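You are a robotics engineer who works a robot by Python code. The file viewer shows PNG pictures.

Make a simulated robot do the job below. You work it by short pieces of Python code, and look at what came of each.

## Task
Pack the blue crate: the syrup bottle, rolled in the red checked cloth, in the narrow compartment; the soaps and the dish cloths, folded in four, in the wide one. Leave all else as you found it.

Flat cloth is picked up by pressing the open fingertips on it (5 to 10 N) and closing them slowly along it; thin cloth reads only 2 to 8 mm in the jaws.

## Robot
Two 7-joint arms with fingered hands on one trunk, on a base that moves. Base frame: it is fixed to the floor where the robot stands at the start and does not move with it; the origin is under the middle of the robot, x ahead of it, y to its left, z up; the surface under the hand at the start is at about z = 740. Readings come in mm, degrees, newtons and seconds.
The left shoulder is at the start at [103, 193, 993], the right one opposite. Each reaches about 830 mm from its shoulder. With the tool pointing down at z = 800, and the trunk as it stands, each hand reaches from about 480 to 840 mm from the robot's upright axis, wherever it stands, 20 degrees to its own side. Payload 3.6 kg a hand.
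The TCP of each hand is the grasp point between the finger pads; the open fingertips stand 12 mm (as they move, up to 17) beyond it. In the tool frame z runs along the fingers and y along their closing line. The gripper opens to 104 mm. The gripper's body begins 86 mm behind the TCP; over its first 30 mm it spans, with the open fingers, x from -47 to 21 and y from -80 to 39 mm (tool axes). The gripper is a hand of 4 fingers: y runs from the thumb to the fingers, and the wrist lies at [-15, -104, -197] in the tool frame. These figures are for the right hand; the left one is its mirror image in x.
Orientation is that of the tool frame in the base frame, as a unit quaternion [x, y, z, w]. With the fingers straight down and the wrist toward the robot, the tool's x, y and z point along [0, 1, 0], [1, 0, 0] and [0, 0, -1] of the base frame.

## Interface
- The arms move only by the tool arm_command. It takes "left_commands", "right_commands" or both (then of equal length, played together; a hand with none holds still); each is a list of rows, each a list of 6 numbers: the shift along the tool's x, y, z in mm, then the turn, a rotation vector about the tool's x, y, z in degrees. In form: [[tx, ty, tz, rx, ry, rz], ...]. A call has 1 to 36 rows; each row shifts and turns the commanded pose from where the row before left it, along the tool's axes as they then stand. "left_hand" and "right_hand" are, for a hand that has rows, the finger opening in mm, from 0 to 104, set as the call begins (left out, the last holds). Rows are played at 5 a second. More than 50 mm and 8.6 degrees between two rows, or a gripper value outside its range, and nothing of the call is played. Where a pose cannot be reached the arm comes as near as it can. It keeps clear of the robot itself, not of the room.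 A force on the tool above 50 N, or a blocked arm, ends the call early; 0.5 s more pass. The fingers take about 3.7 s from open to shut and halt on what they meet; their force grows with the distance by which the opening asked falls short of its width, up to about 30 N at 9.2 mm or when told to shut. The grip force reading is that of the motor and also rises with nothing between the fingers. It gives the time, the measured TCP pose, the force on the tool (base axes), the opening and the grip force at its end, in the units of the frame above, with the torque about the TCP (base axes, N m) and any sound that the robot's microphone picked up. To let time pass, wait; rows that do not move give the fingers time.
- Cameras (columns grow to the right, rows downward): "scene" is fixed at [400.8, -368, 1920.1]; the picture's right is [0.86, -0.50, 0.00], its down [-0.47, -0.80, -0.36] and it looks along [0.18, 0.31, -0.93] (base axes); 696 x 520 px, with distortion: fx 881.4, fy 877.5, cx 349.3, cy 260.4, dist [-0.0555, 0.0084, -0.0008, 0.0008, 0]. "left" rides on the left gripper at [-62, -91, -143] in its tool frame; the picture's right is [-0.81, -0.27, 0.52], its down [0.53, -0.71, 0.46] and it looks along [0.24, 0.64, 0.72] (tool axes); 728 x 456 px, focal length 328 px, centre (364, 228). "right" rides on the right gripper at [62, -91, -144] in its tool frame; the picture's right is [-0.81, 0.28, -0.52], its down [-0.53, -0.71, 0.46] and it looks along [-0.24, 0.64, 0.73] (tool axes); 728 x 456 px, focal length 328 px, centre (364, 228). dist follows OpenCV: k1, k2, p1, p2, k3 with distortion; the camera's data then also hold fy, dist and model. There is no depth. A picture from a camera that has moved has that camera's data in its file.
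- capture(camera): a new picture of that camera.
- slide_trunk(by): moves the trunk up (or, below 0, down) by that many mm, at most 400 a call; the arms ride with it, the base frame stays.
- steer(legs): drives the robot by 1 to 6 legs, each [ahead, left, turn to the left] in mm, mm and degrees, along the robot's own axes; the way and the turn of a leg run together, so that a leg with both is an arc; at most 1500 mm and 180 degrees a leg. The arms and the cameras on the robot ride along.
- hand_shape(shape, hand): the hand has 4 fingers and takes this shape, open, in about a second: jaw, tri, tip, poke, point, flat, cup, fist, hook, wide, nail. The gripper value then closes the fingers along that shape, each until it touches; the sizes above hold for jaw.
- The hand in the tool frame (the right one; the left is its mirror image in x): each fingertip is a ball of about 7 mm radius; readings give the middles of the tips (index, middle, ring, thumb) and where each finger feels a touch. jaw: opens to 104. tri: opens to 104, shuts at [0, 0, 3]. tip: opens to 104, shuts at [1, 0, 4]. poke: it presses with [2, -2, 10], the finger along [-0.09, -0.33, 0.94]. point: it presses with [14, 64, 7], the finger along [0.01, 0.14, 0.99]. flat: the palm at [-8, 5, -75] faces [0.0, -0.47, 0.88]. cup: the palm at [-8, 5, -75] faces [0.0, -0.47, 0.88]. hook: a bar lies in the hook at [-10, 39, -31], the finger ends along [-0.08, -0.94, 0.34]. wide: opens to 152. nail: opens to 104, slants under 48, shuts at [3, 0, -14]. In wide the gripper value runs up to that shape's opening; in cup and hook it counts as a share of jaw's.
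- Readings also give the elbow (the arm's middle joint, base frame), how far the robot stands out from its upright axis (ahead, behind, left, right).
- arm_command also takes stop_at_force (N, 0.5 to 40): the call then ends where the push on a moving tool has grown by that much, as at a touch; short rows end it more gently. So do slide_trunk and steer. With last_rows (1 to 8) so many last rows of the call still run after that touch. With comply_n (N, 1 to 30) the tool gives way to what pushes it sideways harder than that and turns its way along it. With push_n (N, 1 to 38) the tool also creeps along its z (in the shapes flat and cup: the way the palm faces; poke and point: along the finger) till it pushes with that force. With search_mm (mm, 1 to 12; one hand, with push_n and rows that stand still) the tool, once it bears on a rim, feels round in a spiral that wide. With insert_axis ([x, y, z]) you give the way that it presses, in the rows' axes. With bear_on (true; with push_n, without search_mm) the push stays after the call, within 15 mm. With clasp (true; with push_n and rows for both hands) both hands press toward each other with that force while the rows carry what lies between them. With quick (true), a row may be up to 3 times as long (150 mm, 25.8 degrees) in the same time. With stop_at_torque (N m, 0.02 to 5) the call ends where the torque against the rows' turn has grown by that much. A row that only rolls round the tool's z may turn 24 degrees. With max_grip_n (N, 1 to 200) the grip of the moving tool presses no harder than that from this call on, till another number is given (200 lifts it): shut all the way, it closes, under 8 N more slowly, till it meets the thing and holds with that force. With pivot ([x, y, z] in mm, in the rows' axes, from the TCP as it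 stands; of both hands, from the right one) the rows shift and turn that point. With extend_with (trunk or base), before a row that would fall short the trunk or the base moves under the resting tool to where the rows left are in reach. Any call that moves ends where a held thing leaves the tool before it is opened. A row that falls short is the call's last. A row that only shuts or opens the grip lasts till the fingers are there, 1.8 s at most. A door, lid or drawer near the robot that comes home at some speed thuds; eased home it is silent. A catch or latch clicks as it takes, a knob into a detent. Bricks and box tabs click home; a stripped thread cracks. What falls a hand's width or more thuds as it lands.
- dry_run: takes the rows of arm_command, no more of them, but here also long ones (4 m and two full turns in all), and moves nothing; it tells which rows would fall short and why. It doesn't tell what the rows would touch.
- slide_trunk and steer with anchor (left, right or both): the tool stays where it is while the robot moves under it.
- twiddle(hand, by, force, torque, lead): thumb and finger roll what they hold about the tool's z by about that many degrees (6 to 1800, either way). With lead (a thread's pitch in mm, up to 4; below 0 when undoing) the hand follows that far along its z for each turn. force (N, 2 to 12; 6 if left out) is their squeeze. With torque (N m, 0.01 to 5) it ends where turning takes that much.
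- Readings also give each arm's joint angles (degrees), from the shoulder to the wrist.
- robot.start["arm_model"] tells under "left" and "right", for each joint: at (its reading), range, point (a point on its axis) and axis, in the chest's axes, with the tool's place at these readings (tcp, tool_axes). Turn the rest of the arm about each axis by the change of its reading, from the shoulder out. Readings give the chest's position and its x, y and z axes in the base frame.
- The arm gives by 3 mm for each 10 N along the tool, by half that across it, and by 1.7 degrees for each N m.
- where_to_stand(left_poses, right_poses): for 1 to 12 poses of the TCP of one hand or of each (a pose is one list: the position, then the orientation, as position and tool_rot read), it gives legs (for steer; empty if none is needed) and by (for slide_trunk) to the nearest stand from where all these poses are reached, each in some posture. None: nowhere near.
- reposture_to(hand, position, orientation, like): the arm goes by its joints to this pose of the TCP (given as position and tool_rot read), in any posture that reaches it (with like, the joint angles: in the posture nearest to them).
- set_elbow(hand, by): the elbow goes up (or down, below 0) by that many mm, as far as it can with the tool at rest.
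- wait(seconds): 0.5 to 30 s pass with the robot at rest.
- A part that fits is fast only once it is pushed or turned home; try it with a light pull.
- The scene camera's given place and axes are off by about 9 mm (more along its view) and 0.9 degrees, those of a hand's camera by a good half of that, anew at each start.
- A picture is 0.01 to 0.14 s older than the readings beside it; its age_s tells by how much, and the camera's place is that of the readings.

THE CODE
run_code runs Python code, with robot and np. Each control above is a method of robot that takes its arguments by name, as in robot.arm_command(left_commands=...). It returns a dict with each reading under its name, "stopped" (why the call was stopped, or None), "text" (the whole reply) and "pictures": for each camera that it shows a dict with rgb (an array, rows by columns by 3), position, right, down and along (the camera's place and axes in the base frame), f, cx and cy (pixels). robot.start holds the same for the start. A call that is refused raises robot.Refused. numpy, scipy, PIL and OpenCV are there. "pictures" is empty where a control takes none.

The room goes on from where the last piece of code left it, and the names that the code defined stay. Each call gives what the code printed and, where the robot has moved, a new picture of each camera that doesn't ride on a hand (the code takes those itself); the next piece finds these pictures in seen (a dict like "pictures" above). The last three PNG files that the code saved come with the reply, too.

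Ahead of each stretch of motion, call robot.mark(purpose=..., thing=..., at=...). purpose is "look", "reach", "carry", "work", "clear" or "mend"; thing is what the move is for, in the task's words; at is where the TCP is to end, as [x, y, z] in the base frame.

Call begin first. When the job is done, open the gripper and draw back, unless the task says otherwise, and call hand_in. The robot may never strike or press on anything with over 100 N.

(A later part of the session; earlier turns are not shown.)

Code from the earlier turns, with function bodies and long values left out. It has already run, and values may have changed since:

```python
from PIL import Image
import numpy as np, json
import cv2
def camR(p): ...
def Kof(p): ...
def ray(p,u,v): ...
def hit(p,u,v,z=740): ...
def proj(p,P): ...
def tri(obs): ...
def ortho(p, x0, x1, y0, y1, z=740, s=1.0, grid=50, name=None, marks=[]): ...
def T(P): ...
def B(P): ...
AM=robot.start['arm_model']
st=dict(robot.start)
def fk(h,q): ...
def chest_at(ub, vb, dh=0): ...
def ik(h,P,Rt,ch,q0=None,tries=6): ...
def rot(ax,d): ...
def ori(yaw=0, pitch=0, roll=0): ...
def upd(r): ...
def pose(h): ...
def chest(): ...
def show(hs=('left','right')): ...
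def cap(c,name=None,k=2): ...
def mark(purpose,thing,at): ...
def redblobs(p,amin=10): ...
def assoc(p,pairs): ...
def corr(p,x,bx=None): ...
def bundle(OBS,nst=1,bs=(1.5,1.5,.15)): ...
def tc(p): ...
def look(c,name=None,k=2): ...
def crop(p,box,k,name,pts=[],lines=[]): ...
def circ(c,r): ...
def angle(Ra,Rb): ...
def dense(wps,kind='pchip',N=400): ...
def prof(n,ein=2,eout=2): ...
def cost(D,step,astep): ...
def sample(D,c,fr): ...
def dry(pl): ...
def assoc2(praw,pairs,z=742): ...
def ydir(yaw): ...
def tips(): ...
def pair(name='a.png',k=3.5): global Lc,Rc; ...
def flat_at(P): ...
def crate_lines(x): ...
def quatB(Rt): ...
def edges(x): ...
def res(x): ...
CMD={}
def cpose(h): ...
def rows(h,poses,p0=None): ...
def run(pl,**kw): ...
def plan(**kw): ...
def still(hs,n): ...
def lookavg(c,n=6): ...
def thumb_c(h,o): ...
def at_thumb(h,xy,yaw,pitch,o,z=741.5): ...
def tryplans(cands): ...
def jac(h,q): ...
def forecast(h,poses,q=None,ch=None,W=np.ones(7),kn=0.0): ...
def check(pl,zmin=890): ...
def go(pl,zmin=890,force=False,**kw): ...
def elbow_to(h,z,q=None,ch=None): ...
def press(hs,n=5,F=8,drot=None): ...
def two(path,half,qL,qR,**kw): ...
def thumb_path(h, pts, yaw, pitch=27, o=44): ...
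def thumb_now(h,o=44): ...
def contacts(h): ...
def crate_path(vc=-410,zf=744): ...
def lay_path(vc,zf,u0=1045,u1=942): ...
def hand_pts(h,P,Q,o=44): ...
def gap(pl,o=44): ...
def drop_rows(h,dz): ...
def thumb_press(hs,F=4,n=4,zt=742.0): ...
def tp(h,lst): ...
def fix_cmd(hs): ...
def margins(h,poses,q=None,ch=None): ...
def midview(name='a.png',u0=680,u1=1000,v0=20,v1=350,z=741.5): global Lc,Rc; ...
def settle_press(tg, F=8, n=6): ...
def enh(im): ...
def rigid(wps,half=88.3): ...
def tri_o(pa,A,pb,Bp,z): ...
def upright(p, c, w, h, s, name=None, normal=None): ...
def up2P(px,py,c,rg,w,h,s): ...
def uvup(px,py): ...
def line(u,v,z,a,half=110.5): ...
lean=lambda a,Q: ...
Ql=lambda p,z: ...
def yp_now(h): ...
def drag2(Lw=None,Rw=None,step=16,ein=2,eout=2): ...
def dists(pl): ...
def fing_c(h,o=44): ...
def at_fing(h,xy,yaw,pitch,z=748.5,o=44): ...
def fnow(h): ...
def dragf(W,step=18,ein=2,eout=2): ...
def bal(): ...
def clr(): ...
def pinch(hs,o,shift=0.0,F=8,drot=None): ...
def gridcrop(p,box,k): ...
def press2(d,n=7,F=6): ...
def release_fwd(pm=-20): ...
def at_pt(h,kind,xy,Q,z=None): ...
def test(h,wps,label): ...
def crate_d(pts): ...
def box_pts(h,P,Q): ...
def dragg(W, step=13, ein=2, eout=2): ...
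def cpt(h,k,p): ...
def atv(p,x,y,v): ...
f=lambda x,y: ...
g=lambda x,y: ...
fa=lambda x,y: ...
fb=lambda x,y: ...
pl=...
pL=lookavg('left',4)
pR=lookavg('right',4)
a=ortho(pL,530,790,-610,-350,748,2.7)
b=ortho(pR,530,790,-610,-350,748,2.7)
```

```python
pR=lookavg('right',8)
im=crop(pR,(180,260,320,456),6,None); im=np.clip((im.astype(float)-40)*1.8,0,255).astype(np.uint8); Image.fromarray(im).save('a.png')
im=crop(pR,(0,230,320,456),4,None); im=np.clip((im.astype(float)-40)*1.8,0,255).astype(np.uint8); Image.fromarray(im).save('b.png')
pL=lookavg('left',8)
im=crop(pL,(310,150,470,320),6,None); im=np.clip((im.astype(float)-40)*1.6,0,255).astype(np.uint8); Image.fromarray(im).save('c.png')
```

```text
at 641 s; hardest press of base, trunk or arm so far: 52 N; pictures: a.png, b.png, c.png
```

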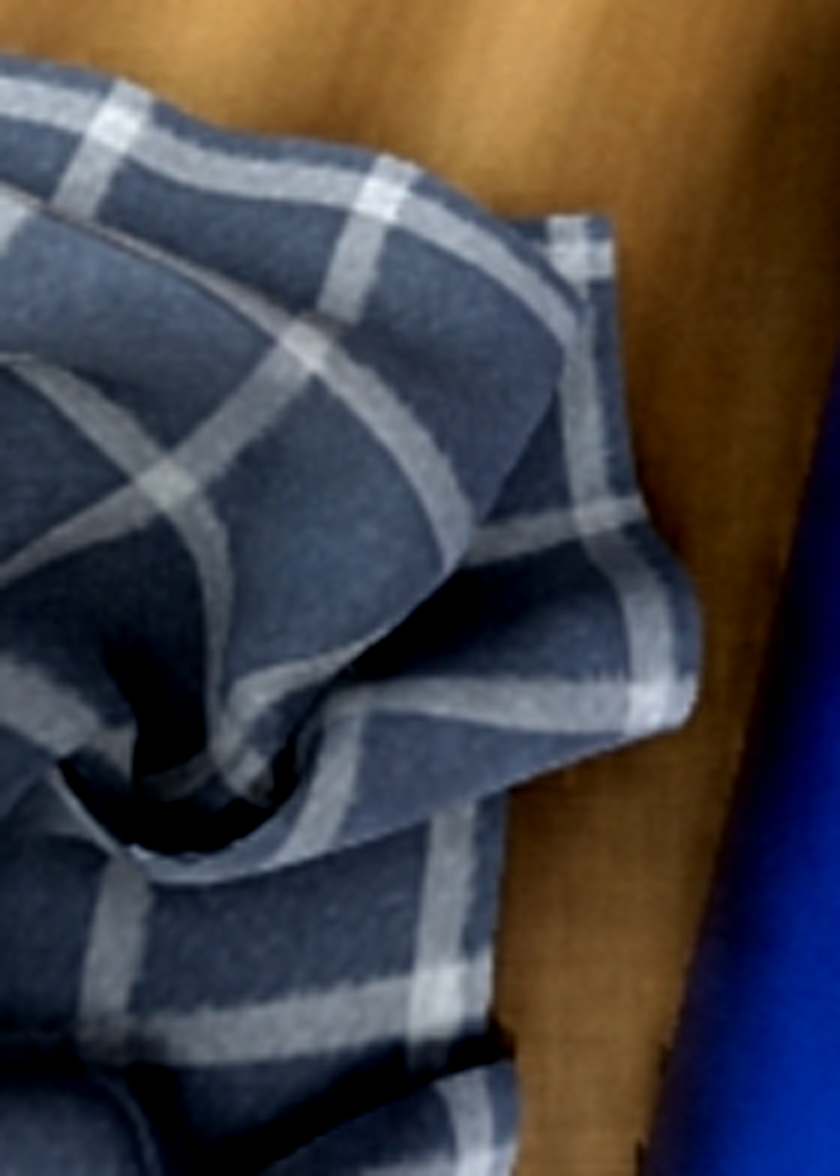

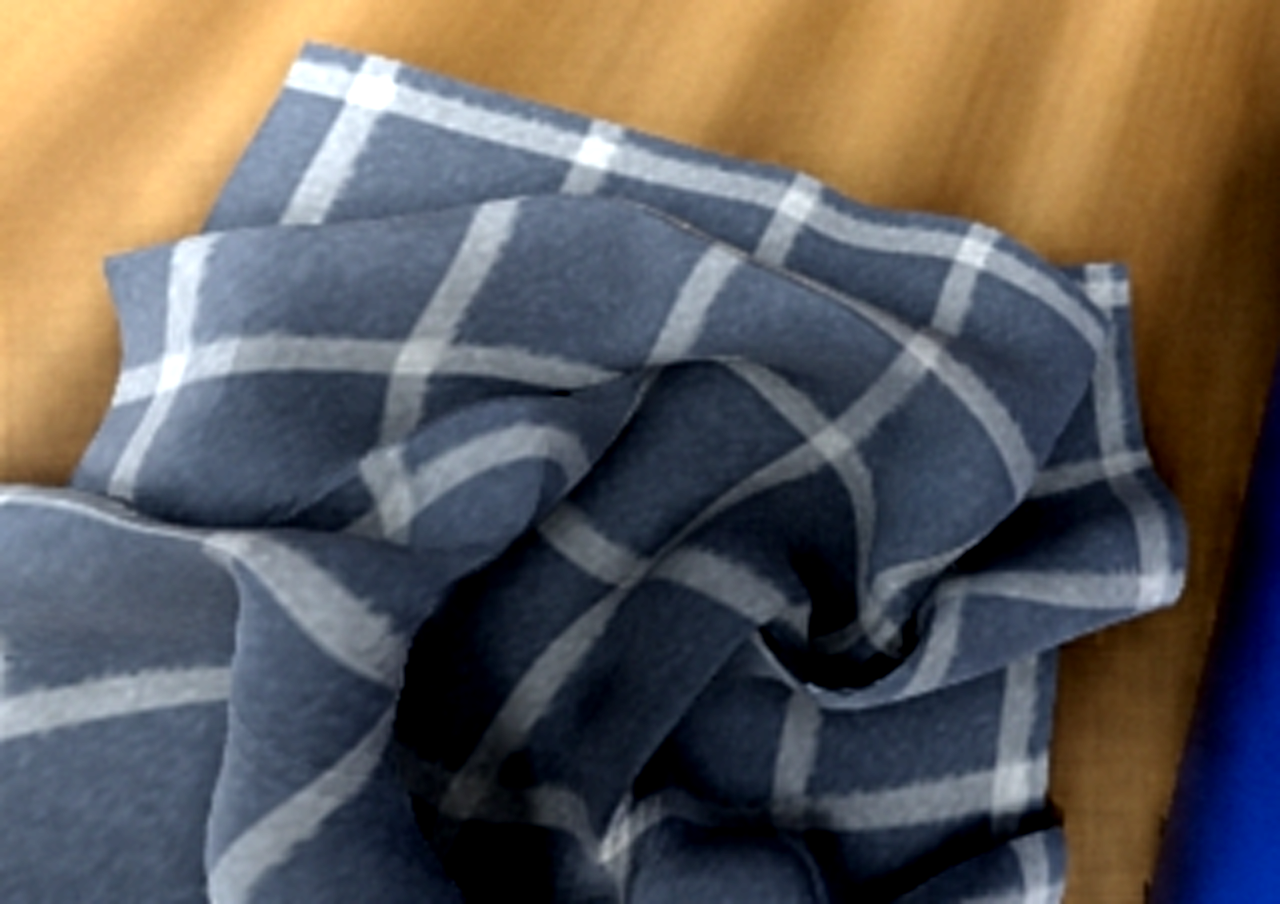

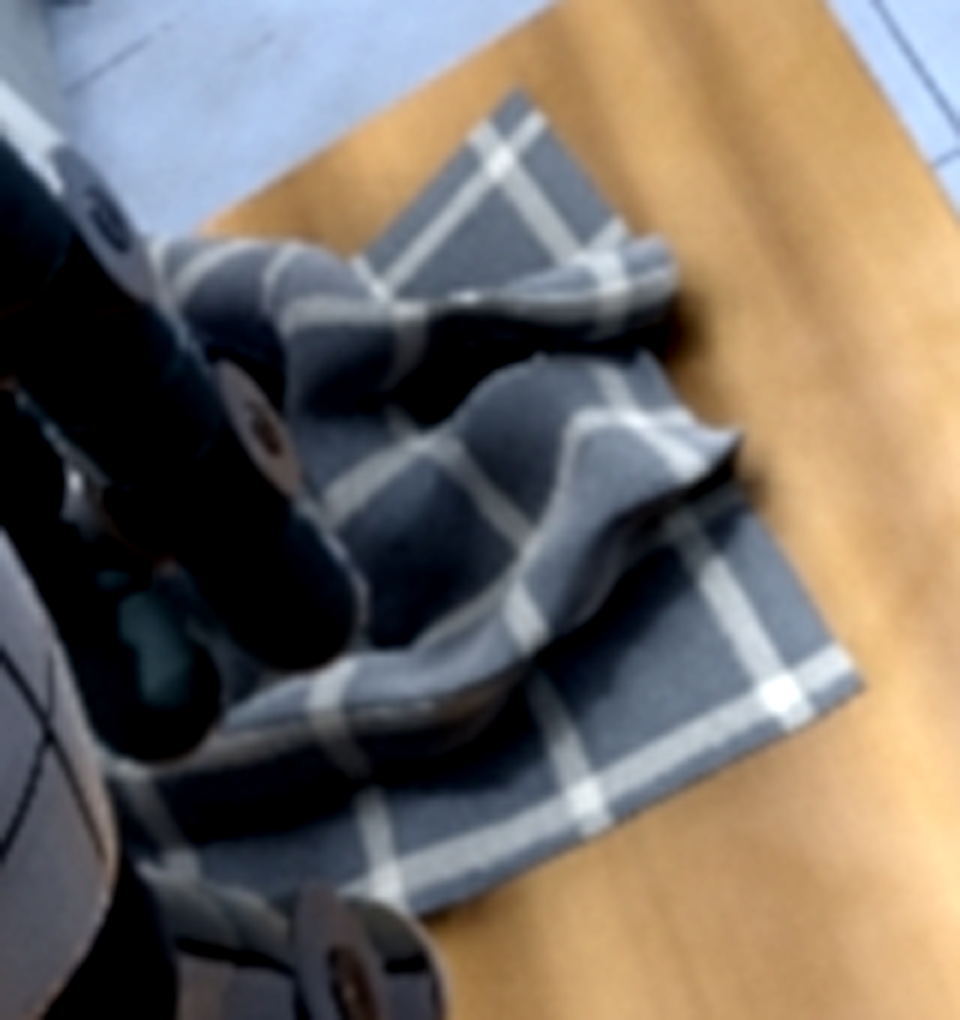

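```python
fl=lambda x,y:(310+(x+.5)/6-.5,150+(y+.5)/6-.5); fr=lambda x,y:((x+.5)/4-.5,230+(y+.5)/4-.5)
for nm,a,b in [('corner',(862,685),(305,43)),('x1',(778,693),(372,88)),('x2',(585,805),(597,150)),('crest hem',(740,436),(105,258)),('crest s1',(690,468),(195,240)),('crest s2',(530,632),(495,202)),('crest s3',(335,725),(720,250))]:
    print(nm,tri([(pL,*fl(*a)),(pR,*fr(*b))]))
for nm,a in [('foot hem',(730,490)),('foot s1',(678,515)),('foot s2',(535,668)),('foot s3',(362,780))]: print(nm,hit(pL,*fl(*a),742))
print('far corner',hit(pR,*fr(1127,265),742),hit(pR,*fr(1145,460),742))
for yw in (-50,-65,-80):
    pl=plan(left=[([592,-405,820],ori(yw,0)),([590,-418,752],ori(yw,0))],step=30)
    try: print(yw,check(pl,860))
    except Exception as e: print(yw,e)
    print('   ',robot.dry_run(left_commands=rows('left',pl['left']))['text'][:100])
```

```text
corner (array([ 570.1, -401.5,  740.4]), [array([ 0.6, -0.7]), array([1.6, 0. ])])
x1 (array([ 583.3, -406.6,  741.4]), [array([ 0.4, -0.5]), array([ 1.1, -0. ])])
x2 (array([ 621.9, -405. ,  740. ]), [array([ 0.5, -0.6]), array([ 1.2, -0.1])])
crest hem (array([ 568.8, -449.6,  751.8]), [array([ 0.6, -0.9]), array([ 2.5, -0.1])])
crest s1 (array([ 578.6, -445. ,  756.8]), [array([ 0.5, -0.6]), array([ 1.7, -0.1])])
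crest s2 (array([ 614.2, -427.5,  761.8]), [array([ 0.6, -0.7]), array([ 1.7, -0.1])])
crest s3 (array([ 651.4, -426.4,  766.9]), [array([ 0.9, -0.9]), array([ 2. , -0.3])])
foot hem [ 576.8 -446.7  742. ]
foot s1 [ 587.2 -447.4  742. ]
foot s2 [ 622.4 -432.9  742. ]
foot s3 [ 661.3 -429.1  742. ]
far corner [ 732.2 -395.9  742. ] [ 747.4 -438.1  742. ]
-50 {'left': (array([124.8, -13.4, -97.1, 109.6,  48.3, -76.4,  79.9]), array([669.7, -74. , 976.5]), array([ 534.3, -328.4,  949.3]))}
    every row is in reach
left fingertips at the last pose, as now bent (base frame): [[444.0, -591.0, 7
-65 {'left': (array([121.5,  -9.1, -94.8, 109.4,  50.9, -68.2,  60.9]), array([674.9, -51.8, 959.9]), array([ 559.4, -317.1,  949.3]))}
    every row is in reach
left fingertips at the last pose, as now bent (base frame): [[439.0, -591.0, 7
-80 {'left': (array([118.8,  -6.4, -92.3, 107. ,  58.4, -61.3,  39.3]), array([676.4, -37.4, 946.6]), array([ 586.6, -312.6,  949.3]))}
    every row is in reach
left fingertips at the last pose, as now bent (base frame): [[434.0, -590.0, 7
at 641 s; hardest press of base, trunk or arm so far: 52 N; pictures: scene
```

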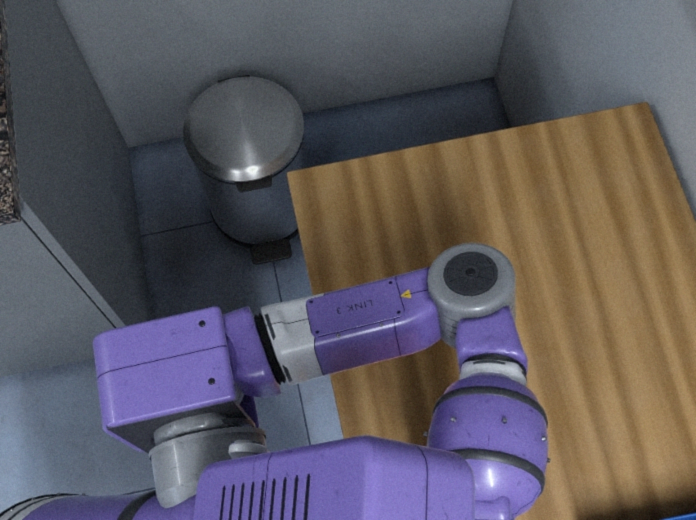

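```python
mark('reach','grey dish cloth',[583,-414,762])
pl=plan(left=[([590,-385,840],ori(-73,0)),([583,-410,790],ori(-64,0)),([582.6,-414,762],ori(-63,0))],step=22)
go(pl,zmin=860,lh=22); tips()
pL=lookavg('left',4); P,Q=pose('left')
im=ortho(pL,545,665,-480,-370,741,7,grid=10,marks=[(P+Q@np.array(t))[:2] for t in st['left_fingertips']]); Image.fromarray(im).save('a.png')
Image.fromarray(cv2.resize(pL['rgb'],None,fx=2,fy=2,interpolation=cv2.INTER_CUBIC)).save('b.png')
pR=lookavg('right',4); crop(pR,(0,150,320,400),4,'c.png')
```

```text
>> left joints allow a turn about the tool's z of: [90.0, -40.0] | hardest press of base, trunk or arm so far: 52 N | stops so far: 1
t 643.9 stopped None base [213.1, -234.2, -17.2] chest [ 357.3 -162.4 1009.6]
  left [ 582.4 -412.6  762.8] z [  -0.    0. -100.] y [ 46. -89.  -0.] F [-0.1  0.2  0. ] open 21.7 grip 0.1 q [121.4  -9.6 -93.1 111.5  50.6 -72.2  63.7] elb [674.7 -52.  961. ]
   forecast left [121.7  -9.5 -93.3 111.6  50.6 -71.9  63.9] [674.6 -53.6 961.5]
[[-5.6, 18.0, 3.7], [10.9, 17.7, 4.6], [27.2, 18.4, 1.5], [0.1, -18.5, 2.6]] [[5.9, 19.9, 4.4], [-11.2, 19.4, 4.3], [-28.1, 20.4, -0.1], [-0.4, -20.5, 2.5]]
at 644 s; hardest press of base, trunk or arm so far: 52 N; pictures: scene, a.png, b.png, c.png
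```

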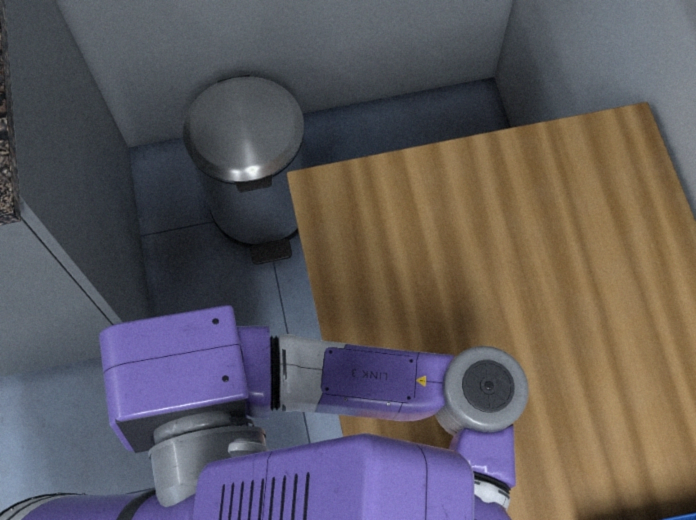

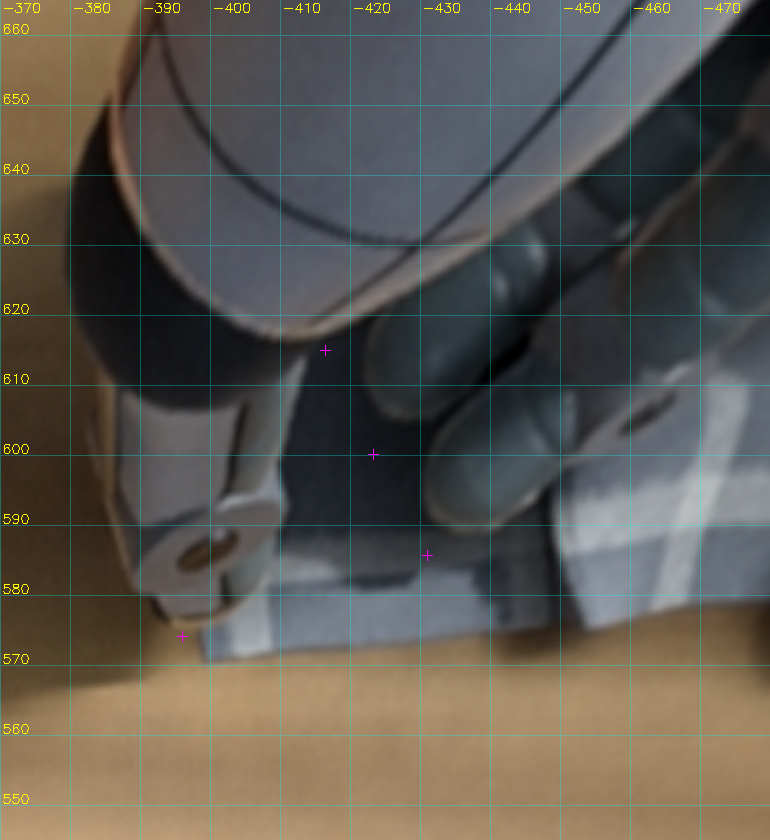

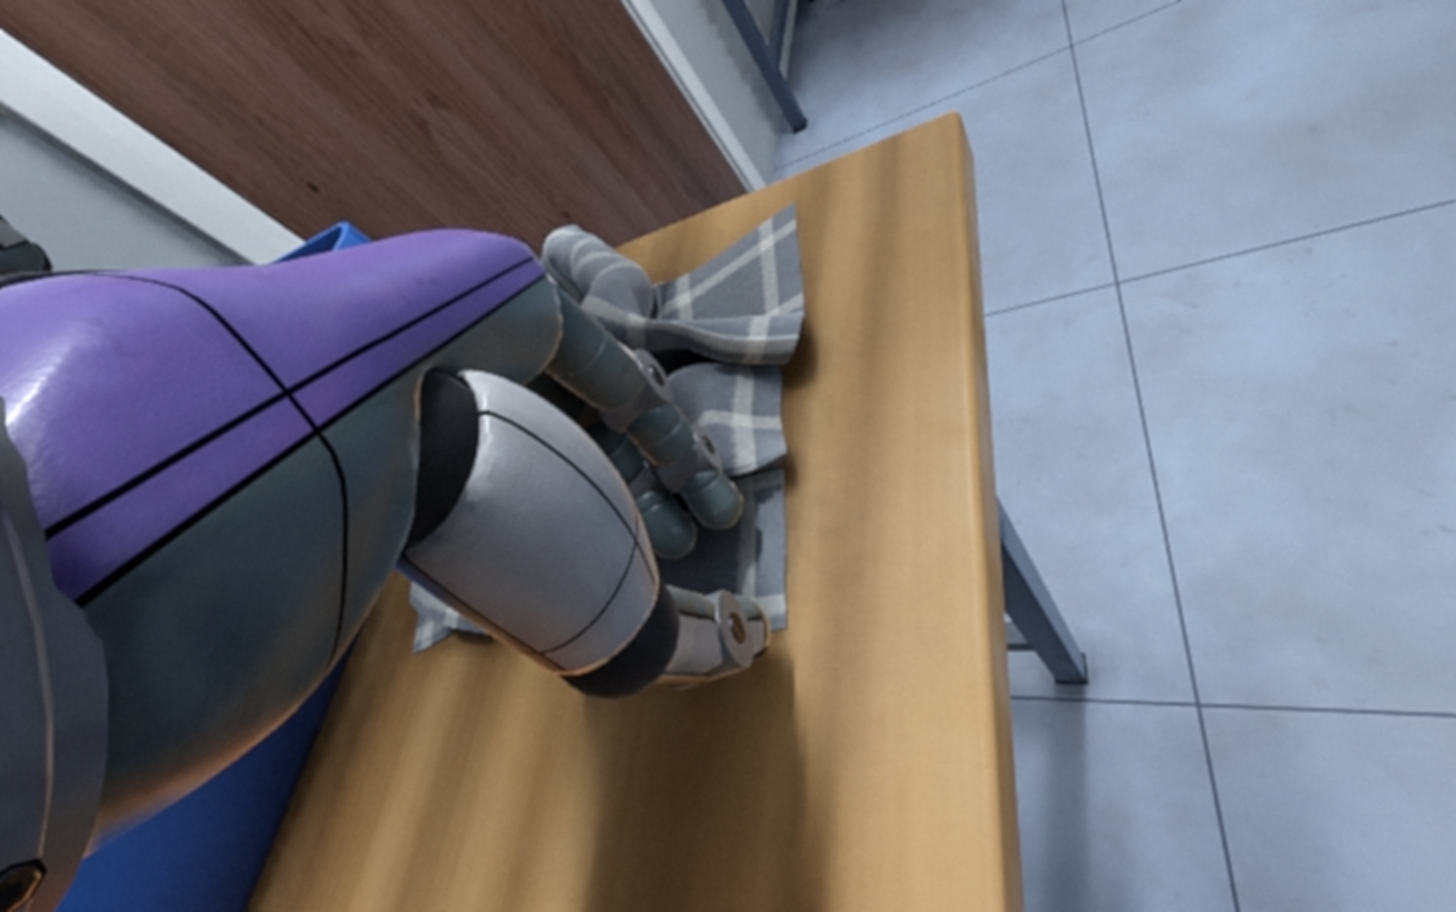

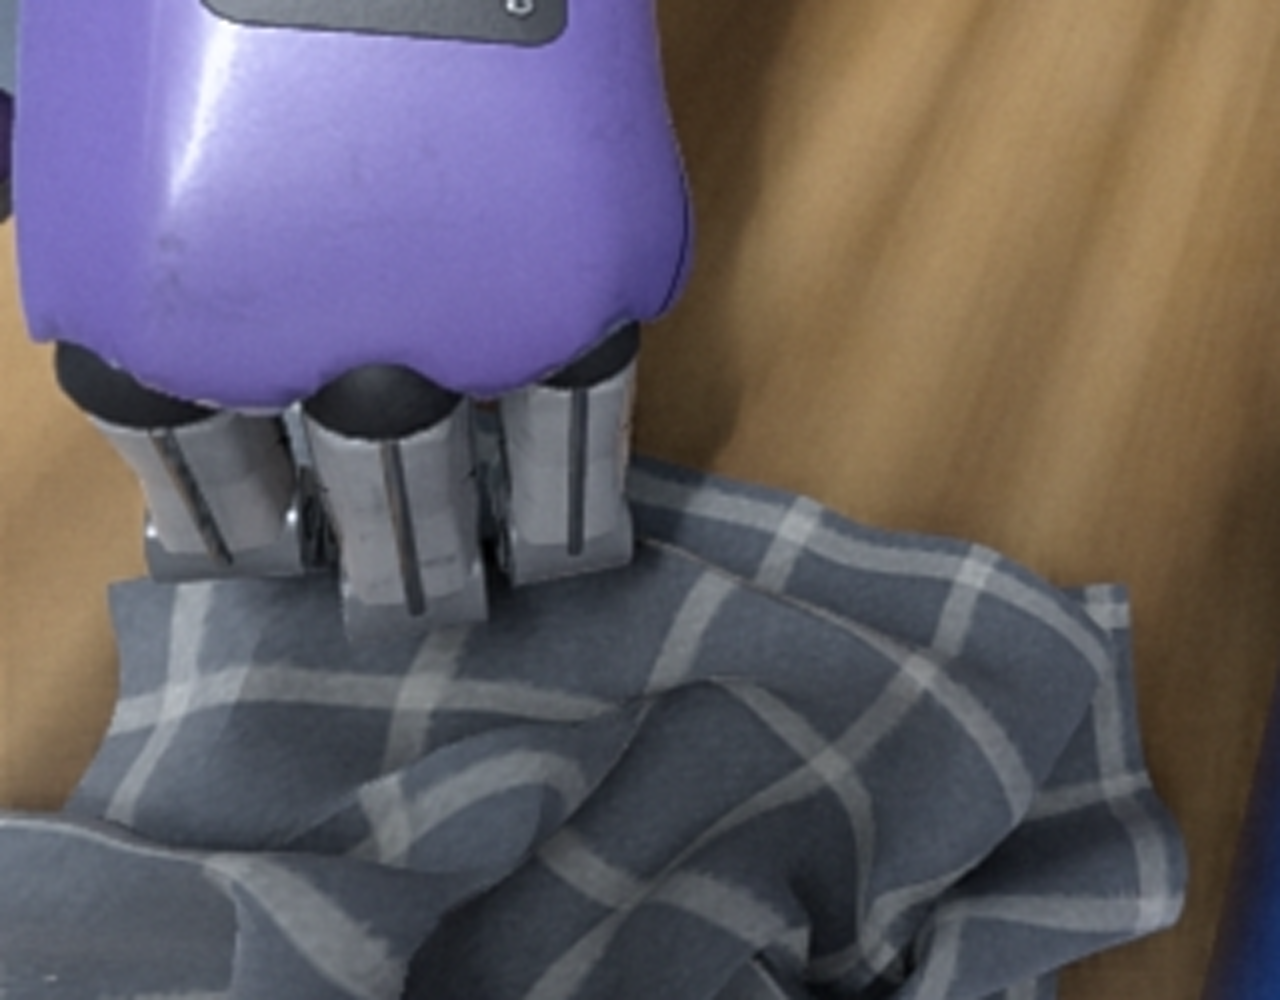

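```python
mark('work','grey dish cloth',[587,-421,752])
pl=plan(left=[([584.6,-416.5,757.5],ori(-63,0)),([587.3,-421.3,756],ori(-63,0))],n=3)
go(pl,zmin=860)
press2({'left':[0,0,2,-0.8]},n=5,F=6)
pL=lookavg('left',3); crop(pL,(280,140,440,350),5,'a.png')
```

```text
>> left joints allow a turn about the tool's z of: [80.0, -40.0] | hardest press of base, trunk or arm so far: 52 N | stops so far: 1
t 644.8 stopped None base [213.1, -234.2, -17.2] chest [ 357.4 -162.5 1008.8]
  left [ 587.6 -420.2  756.9] z [  -0.    0. -100.] y [ 46. -89.  -0.] F [-0.3  0.1  0. ] open 21.7 grip 0.0 q [117.8 -10.3 -91.6 109.1  48.9 -73.7  60.3] elb [670.8 -56.3 941. ]
   forecast left [120.8 -10.6 -93.8 108.9  50.1 -70.9  62.6] [672.3 -57.6 957.1]
t 646.1 stopped None base [213.1, -234.2, -17.2] chest [ 357.3 -162.2 1008.8]
  left [ 587.2 -420.5  752.5] z [   1.   -1. -100.] y [ 45. -89.   2.] F [0.3 0.7 4.9] open 23.0 grip 0.0 q [117.   -9.9 -92.4 109.6  47.1 -73.   60.9] elb [670.2 -54.4 937. ]
[[-5.6, 18.0, 3.7], [10.9, 17.7, 4.6], [27.2, 18.4, 1.5], [0.1, -18.5, 2.6]] [[5.9, 19.9, 4.4], [-11.2, 19.4, 4.3], [-28.1, 20.4, -0.1], [-0.4, -20.5, 2.5]]
left centre of push along y: -4.0 Fz -4.9 [None, None, None, [-2.9, -22.0, 12.2]] 23.0
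right centre of push along y: 25.9 Fz 0.2 None 23.6
at 646 s; hardest press of base, trunk or arm so far: 52 N; pictures: scene, a.png
```

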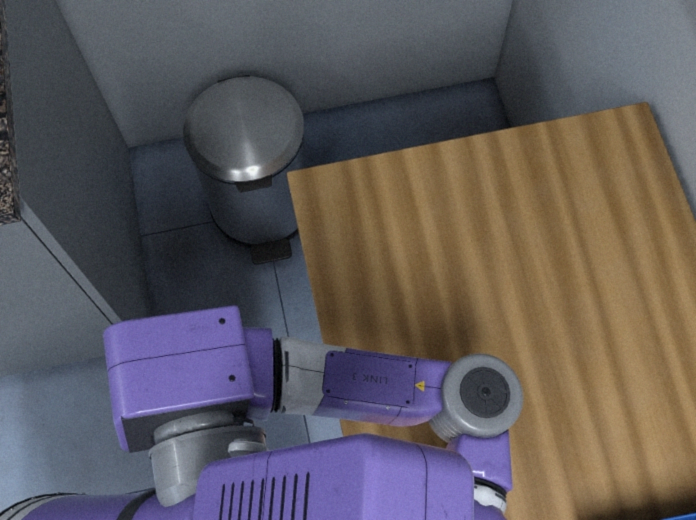

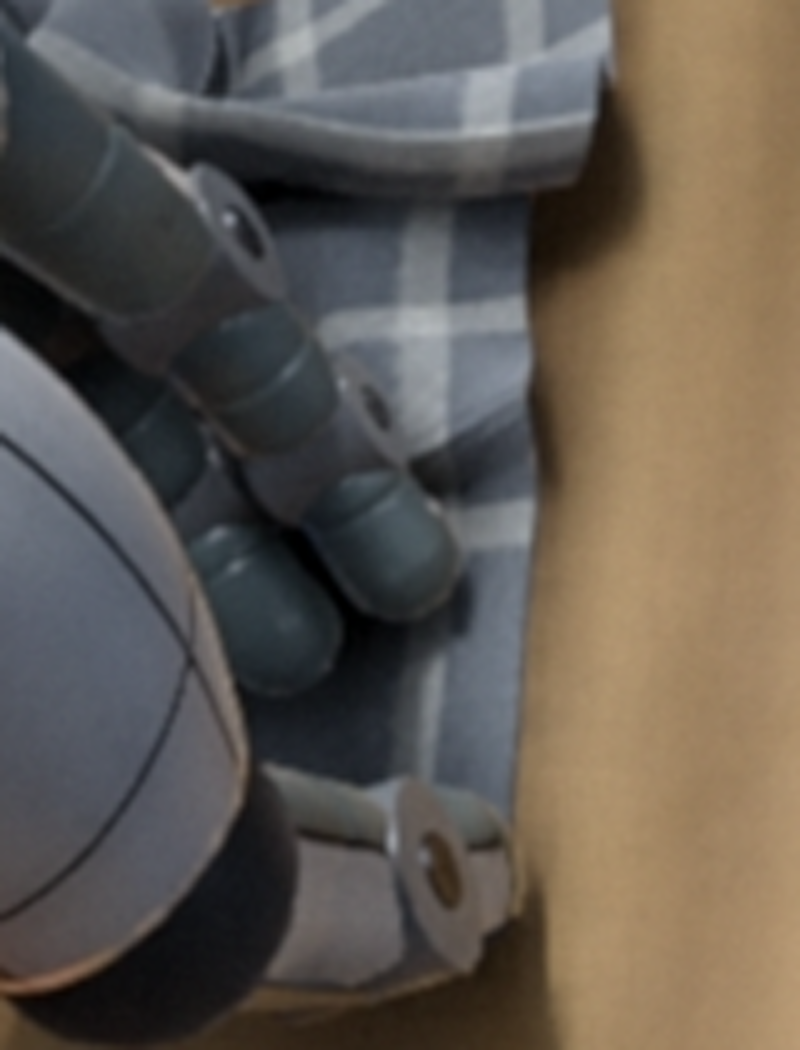

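```python
P,Q=pose('left')
im=ortho(pL,545,665,-480,-370,741,7,grid=10,marks=[(P+Q@np.array(t))[:2] for t in st['left_fingertips']]+[(P+Q@np.array([-2.9,-22,12.2]))[:2]]); Image.fromarray(im).save('a.png')
print(P+Q@np.array([-2.9,-22,12.2]))
```

```text
[ 574.7 -402.4  739.9]
at 646 s; hardest press of base, trunk or arm so far: 52 N; pictures: a.png
```

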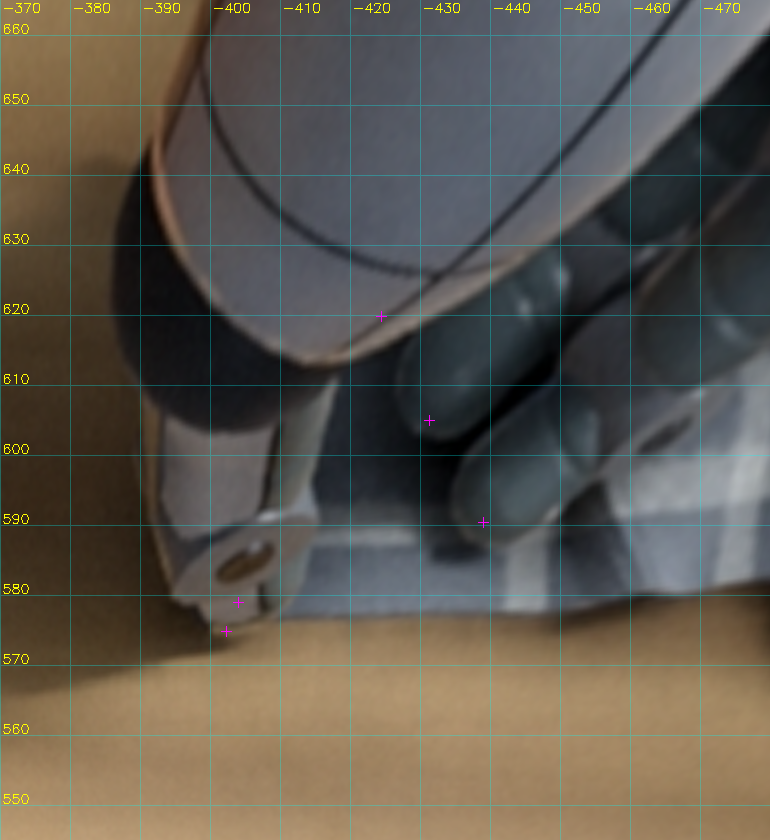

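```python
fix_cmd(['left'])
mark('mend','grey dish cloth',[592,-422,752])
pl=plan(left=[([587.5,-420,757.5],ori(-64,0)),([592.3,-421.8,757],ori(-72,0))],n=4)
go(pl,zmin=860,lh=19)
press2({'left':[0,0,3,-0.5]},n=5,F=6)
pL=lookavg('left',3); P,Q=pose('left')
im=ortho(pL,545,665,-480,-370,741,7,grid=10,marks=[(P+Q@np.array(t))[:2] for t in st['left_fingertips']]); Image.fromarray(im).save('a.png')
crop(pL,(280,140,440,350),5,'b.png');
```

```text
>> left joints allow a turn about the tool's z of: [80.0, -50.0] | hardest press of base, trunk or arm so far: 52 N | stops so far: 1 | stopped in row 3 (left hand): the held thing left the tool; the commanded pose is now the measured one
t 647.0 stopped stopped in row 3 (left hand): the held thing left the tool; the commanded pose is now the measured one base [213.1, -234.2, -17.2] chest [ 357.5 -162.5 1008.8]
  left [ 590.  -421.3  756.5] z [  -0.    0. -100.] y [ 36. -93.  -0.] F [-0.2  0.  -0.3] open 18.6 grip 0.0 q [117.8  -9.  -91.3 108.   51.9 -69.3  52.6] elb [672.9 -49.4 942. ]
   forecast left [118.3  -8.4 -91.3 107.1  53.9 -66.9  48.7] [673.5 -46.1 944. ]
t 648.2 stopped None base [213.1, -234.2, -17.2] chest [ 357.3 -162.2 1008.9]
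  left [ 590.3 -421.8  752.9] z [  -0.   -1. -100.] y [ 36. -93.   1.] F [0.3 0.8 7.1] open 18.6 grip 0.0 q [117.   -8.7 -91.7 108.   50.8 -68.7  52.8] elb [672.3 -47.5 937. ]
[[-5.4, 15.9, 4.4], [11.1, 15.5, 4.2], [27.4, 17.1, 1.2], [0.3, -18.2, 3.0]] [[5.9, 19.9, 4.4], [-11.2, 19.4, 4.3], [-28.1, 20.4, -0.1], [-0.4, -20.5, 2.5]]
left centre of push along y: -1.3 Fz -7.1 None 18.6
right centre of push along y: 1.3 Fz 0.2 None 23.6
at 648 s; hardest press of base, trunk or arm so far: 52 N; pictures: scene, a.png, b.png
```

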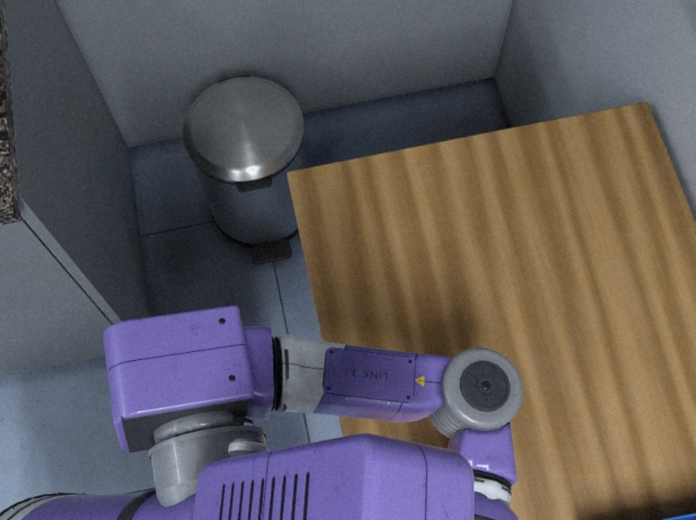

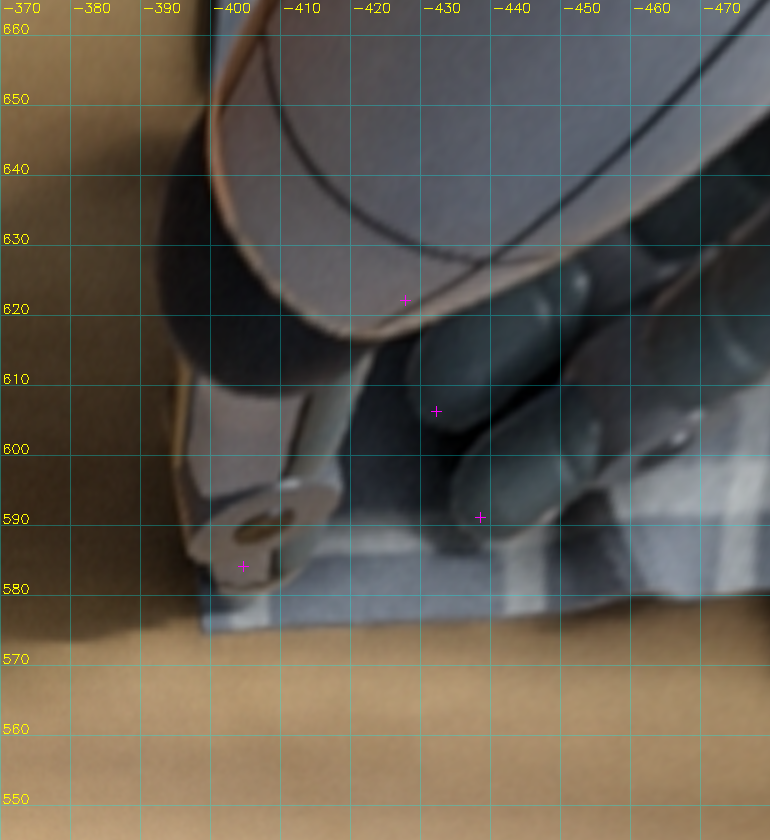

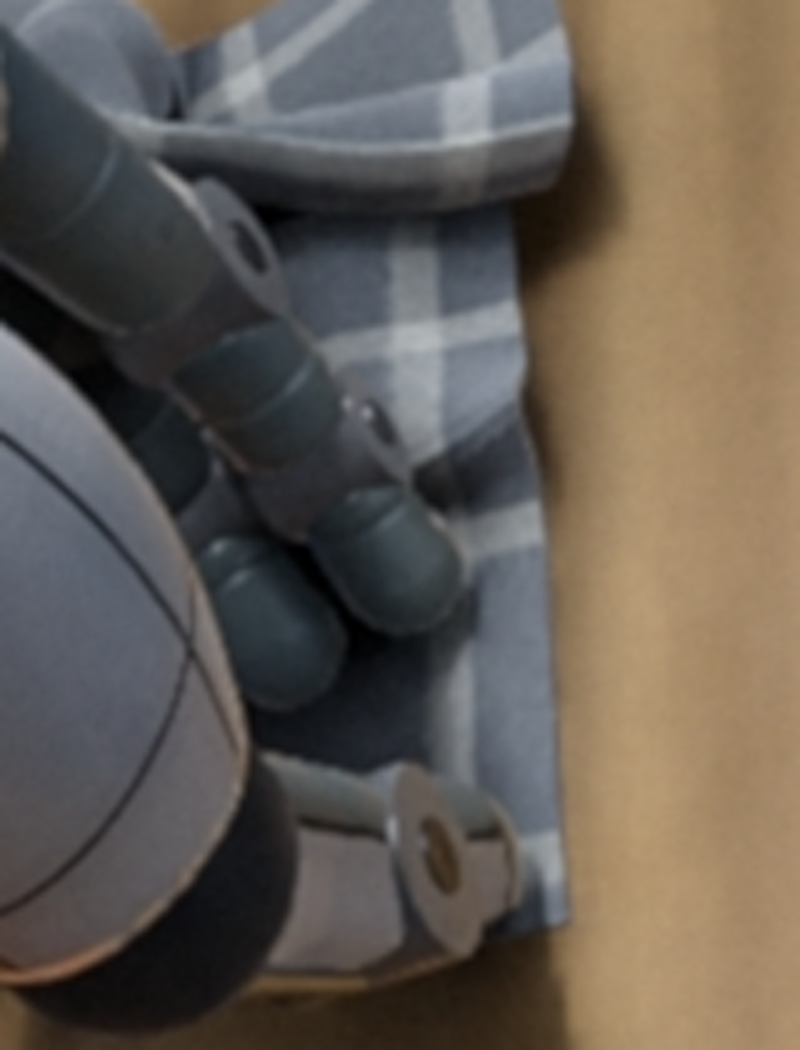

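```python
mark('work','grey dish cloth',[590,-422,752])
pinch(['left'],20,F=6.5)
pL=lookavg('left',3); crop(pL,(280,140,440,350),5,'b.png');
```

```text
t 650.8 stopped None base [213.1, -234.2, -17.2] chest [ 357.3 -162.2 1008.9]
  left [ 590.6 -421.7  752.7] z [  -0.   -1. -100.] y [ 36. -93.   1.] F [1.2 1.1 6.7] open 0.0 grip 30.0 q [117.   -8.7 -91.7 108.1  50.5 -68.8  52.9] elb [672.3 -47.5 937. ]
[[-6.0, -0.9, 3.0], [10.2, 1.9, 4.1], [27.3, -0.2, 0.0], [1.8, -1.6, 2.1]] [[5.9, 19.9, 4.4], [-11.2, 19.4, 4.3], [-28.1, 20.4, -0.1], [-0.4, -20.5, 2.5]]
at 651 s; hardest press of base, trunk or arm so far: 52 N; pictures: scene, b.png
```

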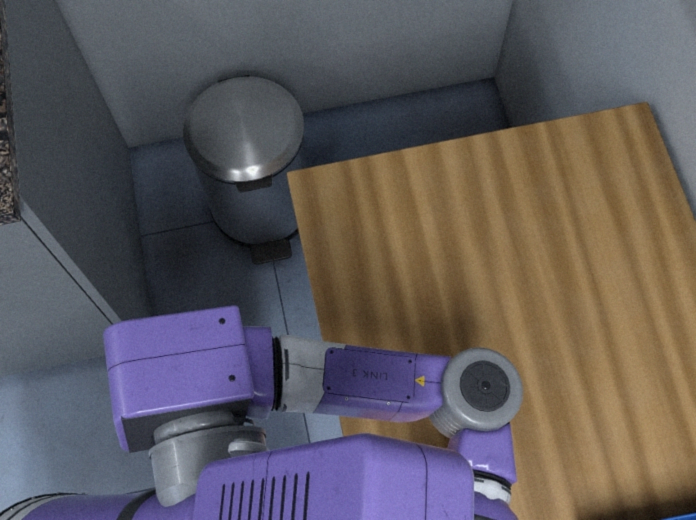

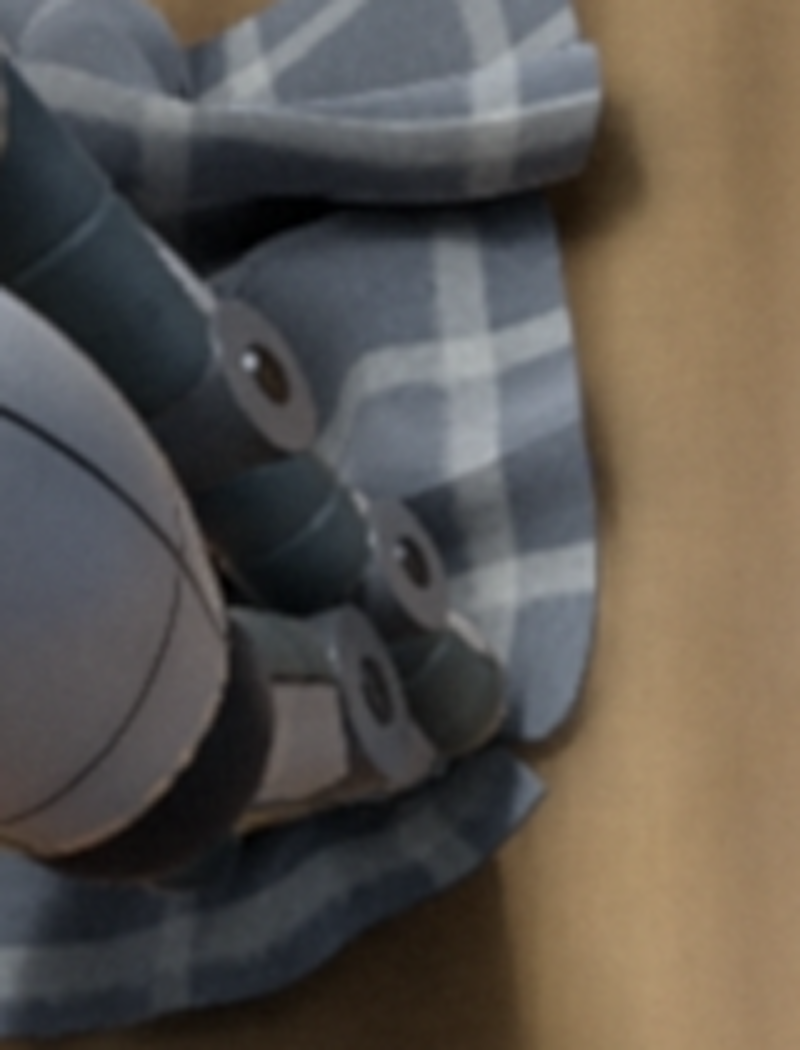

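```python
fix_cmd(['left'])
mark('mend','grey dish cloth',[590,-418,778])
pl=plan(left=[([590,-418,778],ori(-72,0))],n=4)
go(pl,zmin=860); tips()
pL=lookavg('left',3); crop(pL,(260,120,460,400),4,'b.png');
pR=lookavg('right',4); crop(pR,(0,150,320,400),4,'c.png')
```

```text
>> left joints allow a turn about the tool's z of: [80.0, -50.0] | hardest press of base, trunk or arm so far: 52 N | stops so far: 1
t 652.1 stopped None base [213.1, -234.2, -17.2] chest [ 357.5 -162.5 1008.8]
  left [ 589.3 -417.5  776.9] z [   0.    1. -100.] y [ 31. -95.  -1.] F [-0.3  0.3 -0.3] open 0.0 grip 6.2 q [119.6  -8.3 -88.5 108.6  56.2 -69.6  48.3] elb [674.8 -45.7 952. ]
   forecast left [119.8  -8.1 -88.6 108.7  56.1 -69.2  48.6] [675.4 -44.6 953.3]
[[-6.6, 3.8, 4.3], [11.7, 4.5, 4.2], [27.6, 2.8, 0.3], [2.3, -4.5, 1.6]] [[5.9, 19.9, 4.4], [-11.2, 19.4, 4.3], [-28.1, 20.4, -0.1], [-0.4, -20.5, 2.5]]
at 652 s; hardest press of base, trunk or arm so far: 52 N; pictures: scene, b.png, c.png
```

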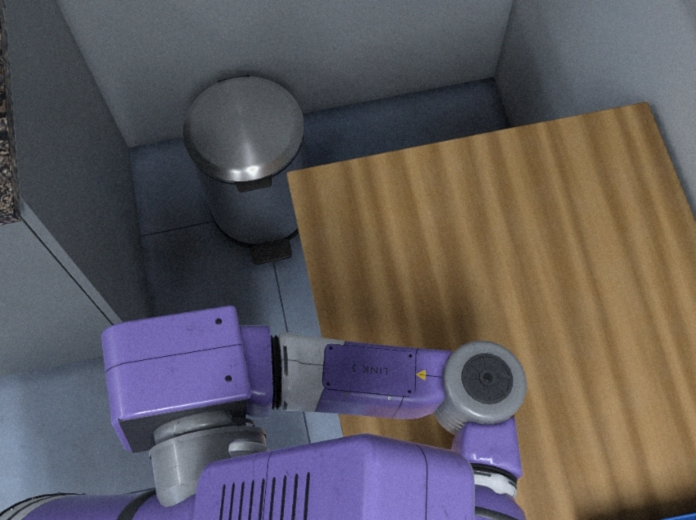

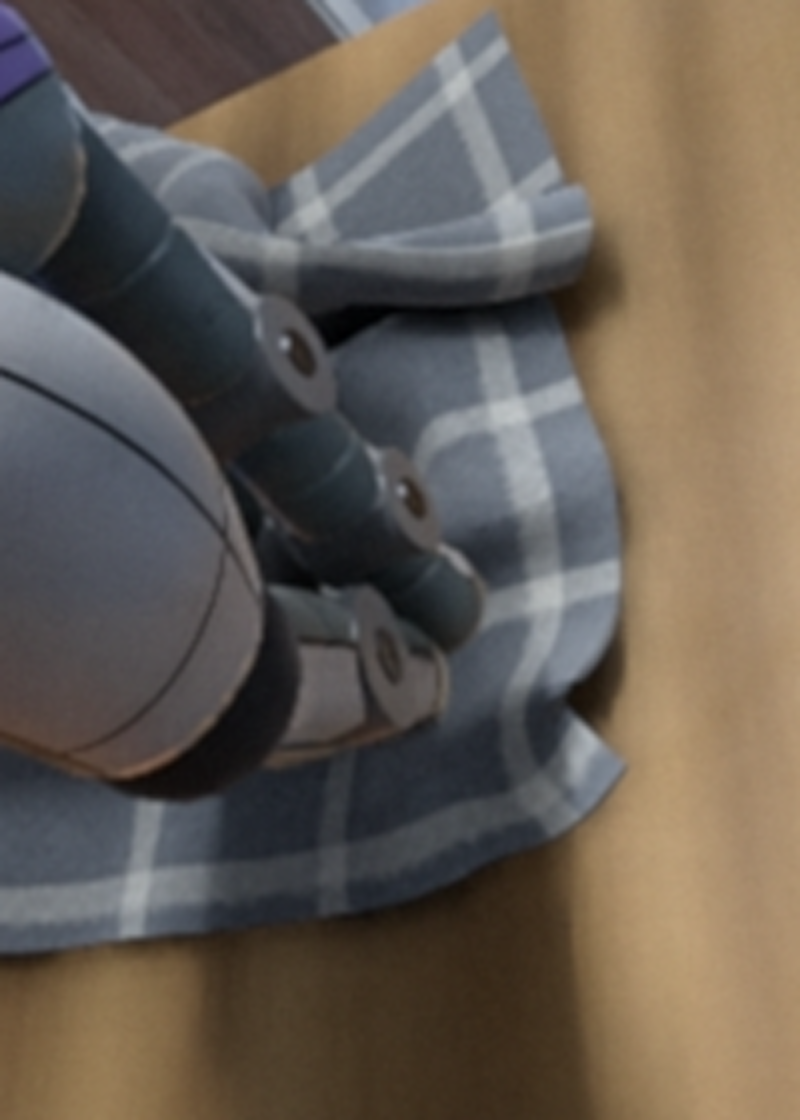

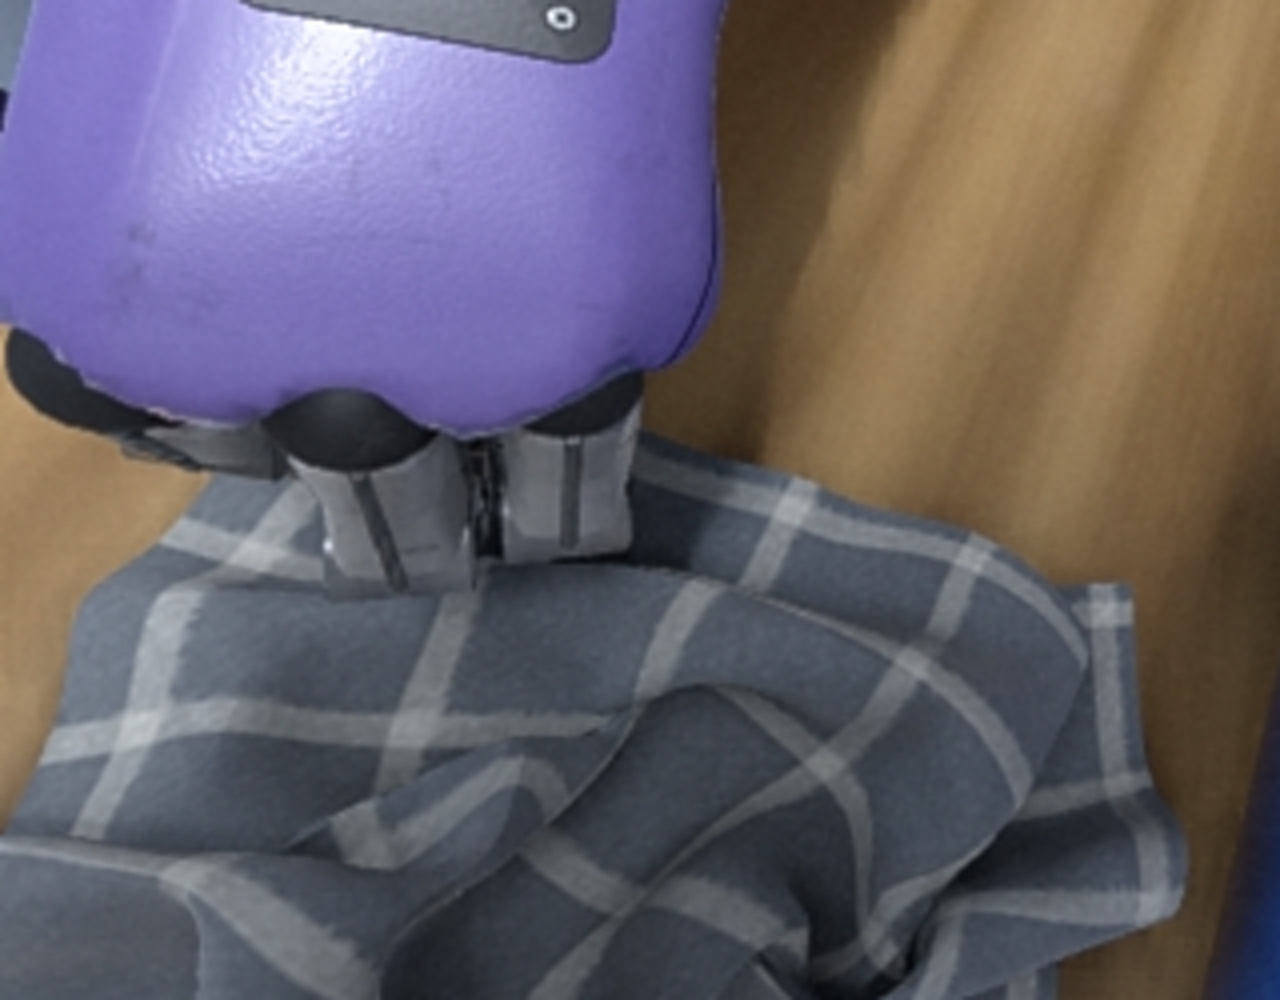

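```python
P,Q=pose('left')
im=ortho(pL,545,665,-480,-360,741,7,grid=10); Image.fromarray(im).save('a.png')
fl=lambda x,y:(260+(x+.5)/4-.5,120+(y+.5)/4-.5); fr=lambda x,y:((x+.5)/4-.5,150+(y+.5)/4-.5)
print(tri([(pL,*fl(543,593)),(pR,*fr(255,555))]),tri([(pL,*fl(512,413)),(pR,*fr(140,730))]))
for xy in [(190,590),(450,590),(690,580)]: print(hit(pR,*fr(*xy),760))
```

```text
(array([ 581.4, -436.1,  742.2]), [array([ 1. , -1.3]), array([ 1.8, -0.5])]) (array([ 582.7, -467.7,  746.2]), [array([ 0.7, -0.9]), array([ 1.5, -0.5])])
[ 580.4 -449.1  760. ]
[ 612.2 -439.1  760. ]
[ 646.1 -426.4  760. ]
at 652 s; hardest press of base, trunk or arm so far: 52 N; pictures: a.png
```

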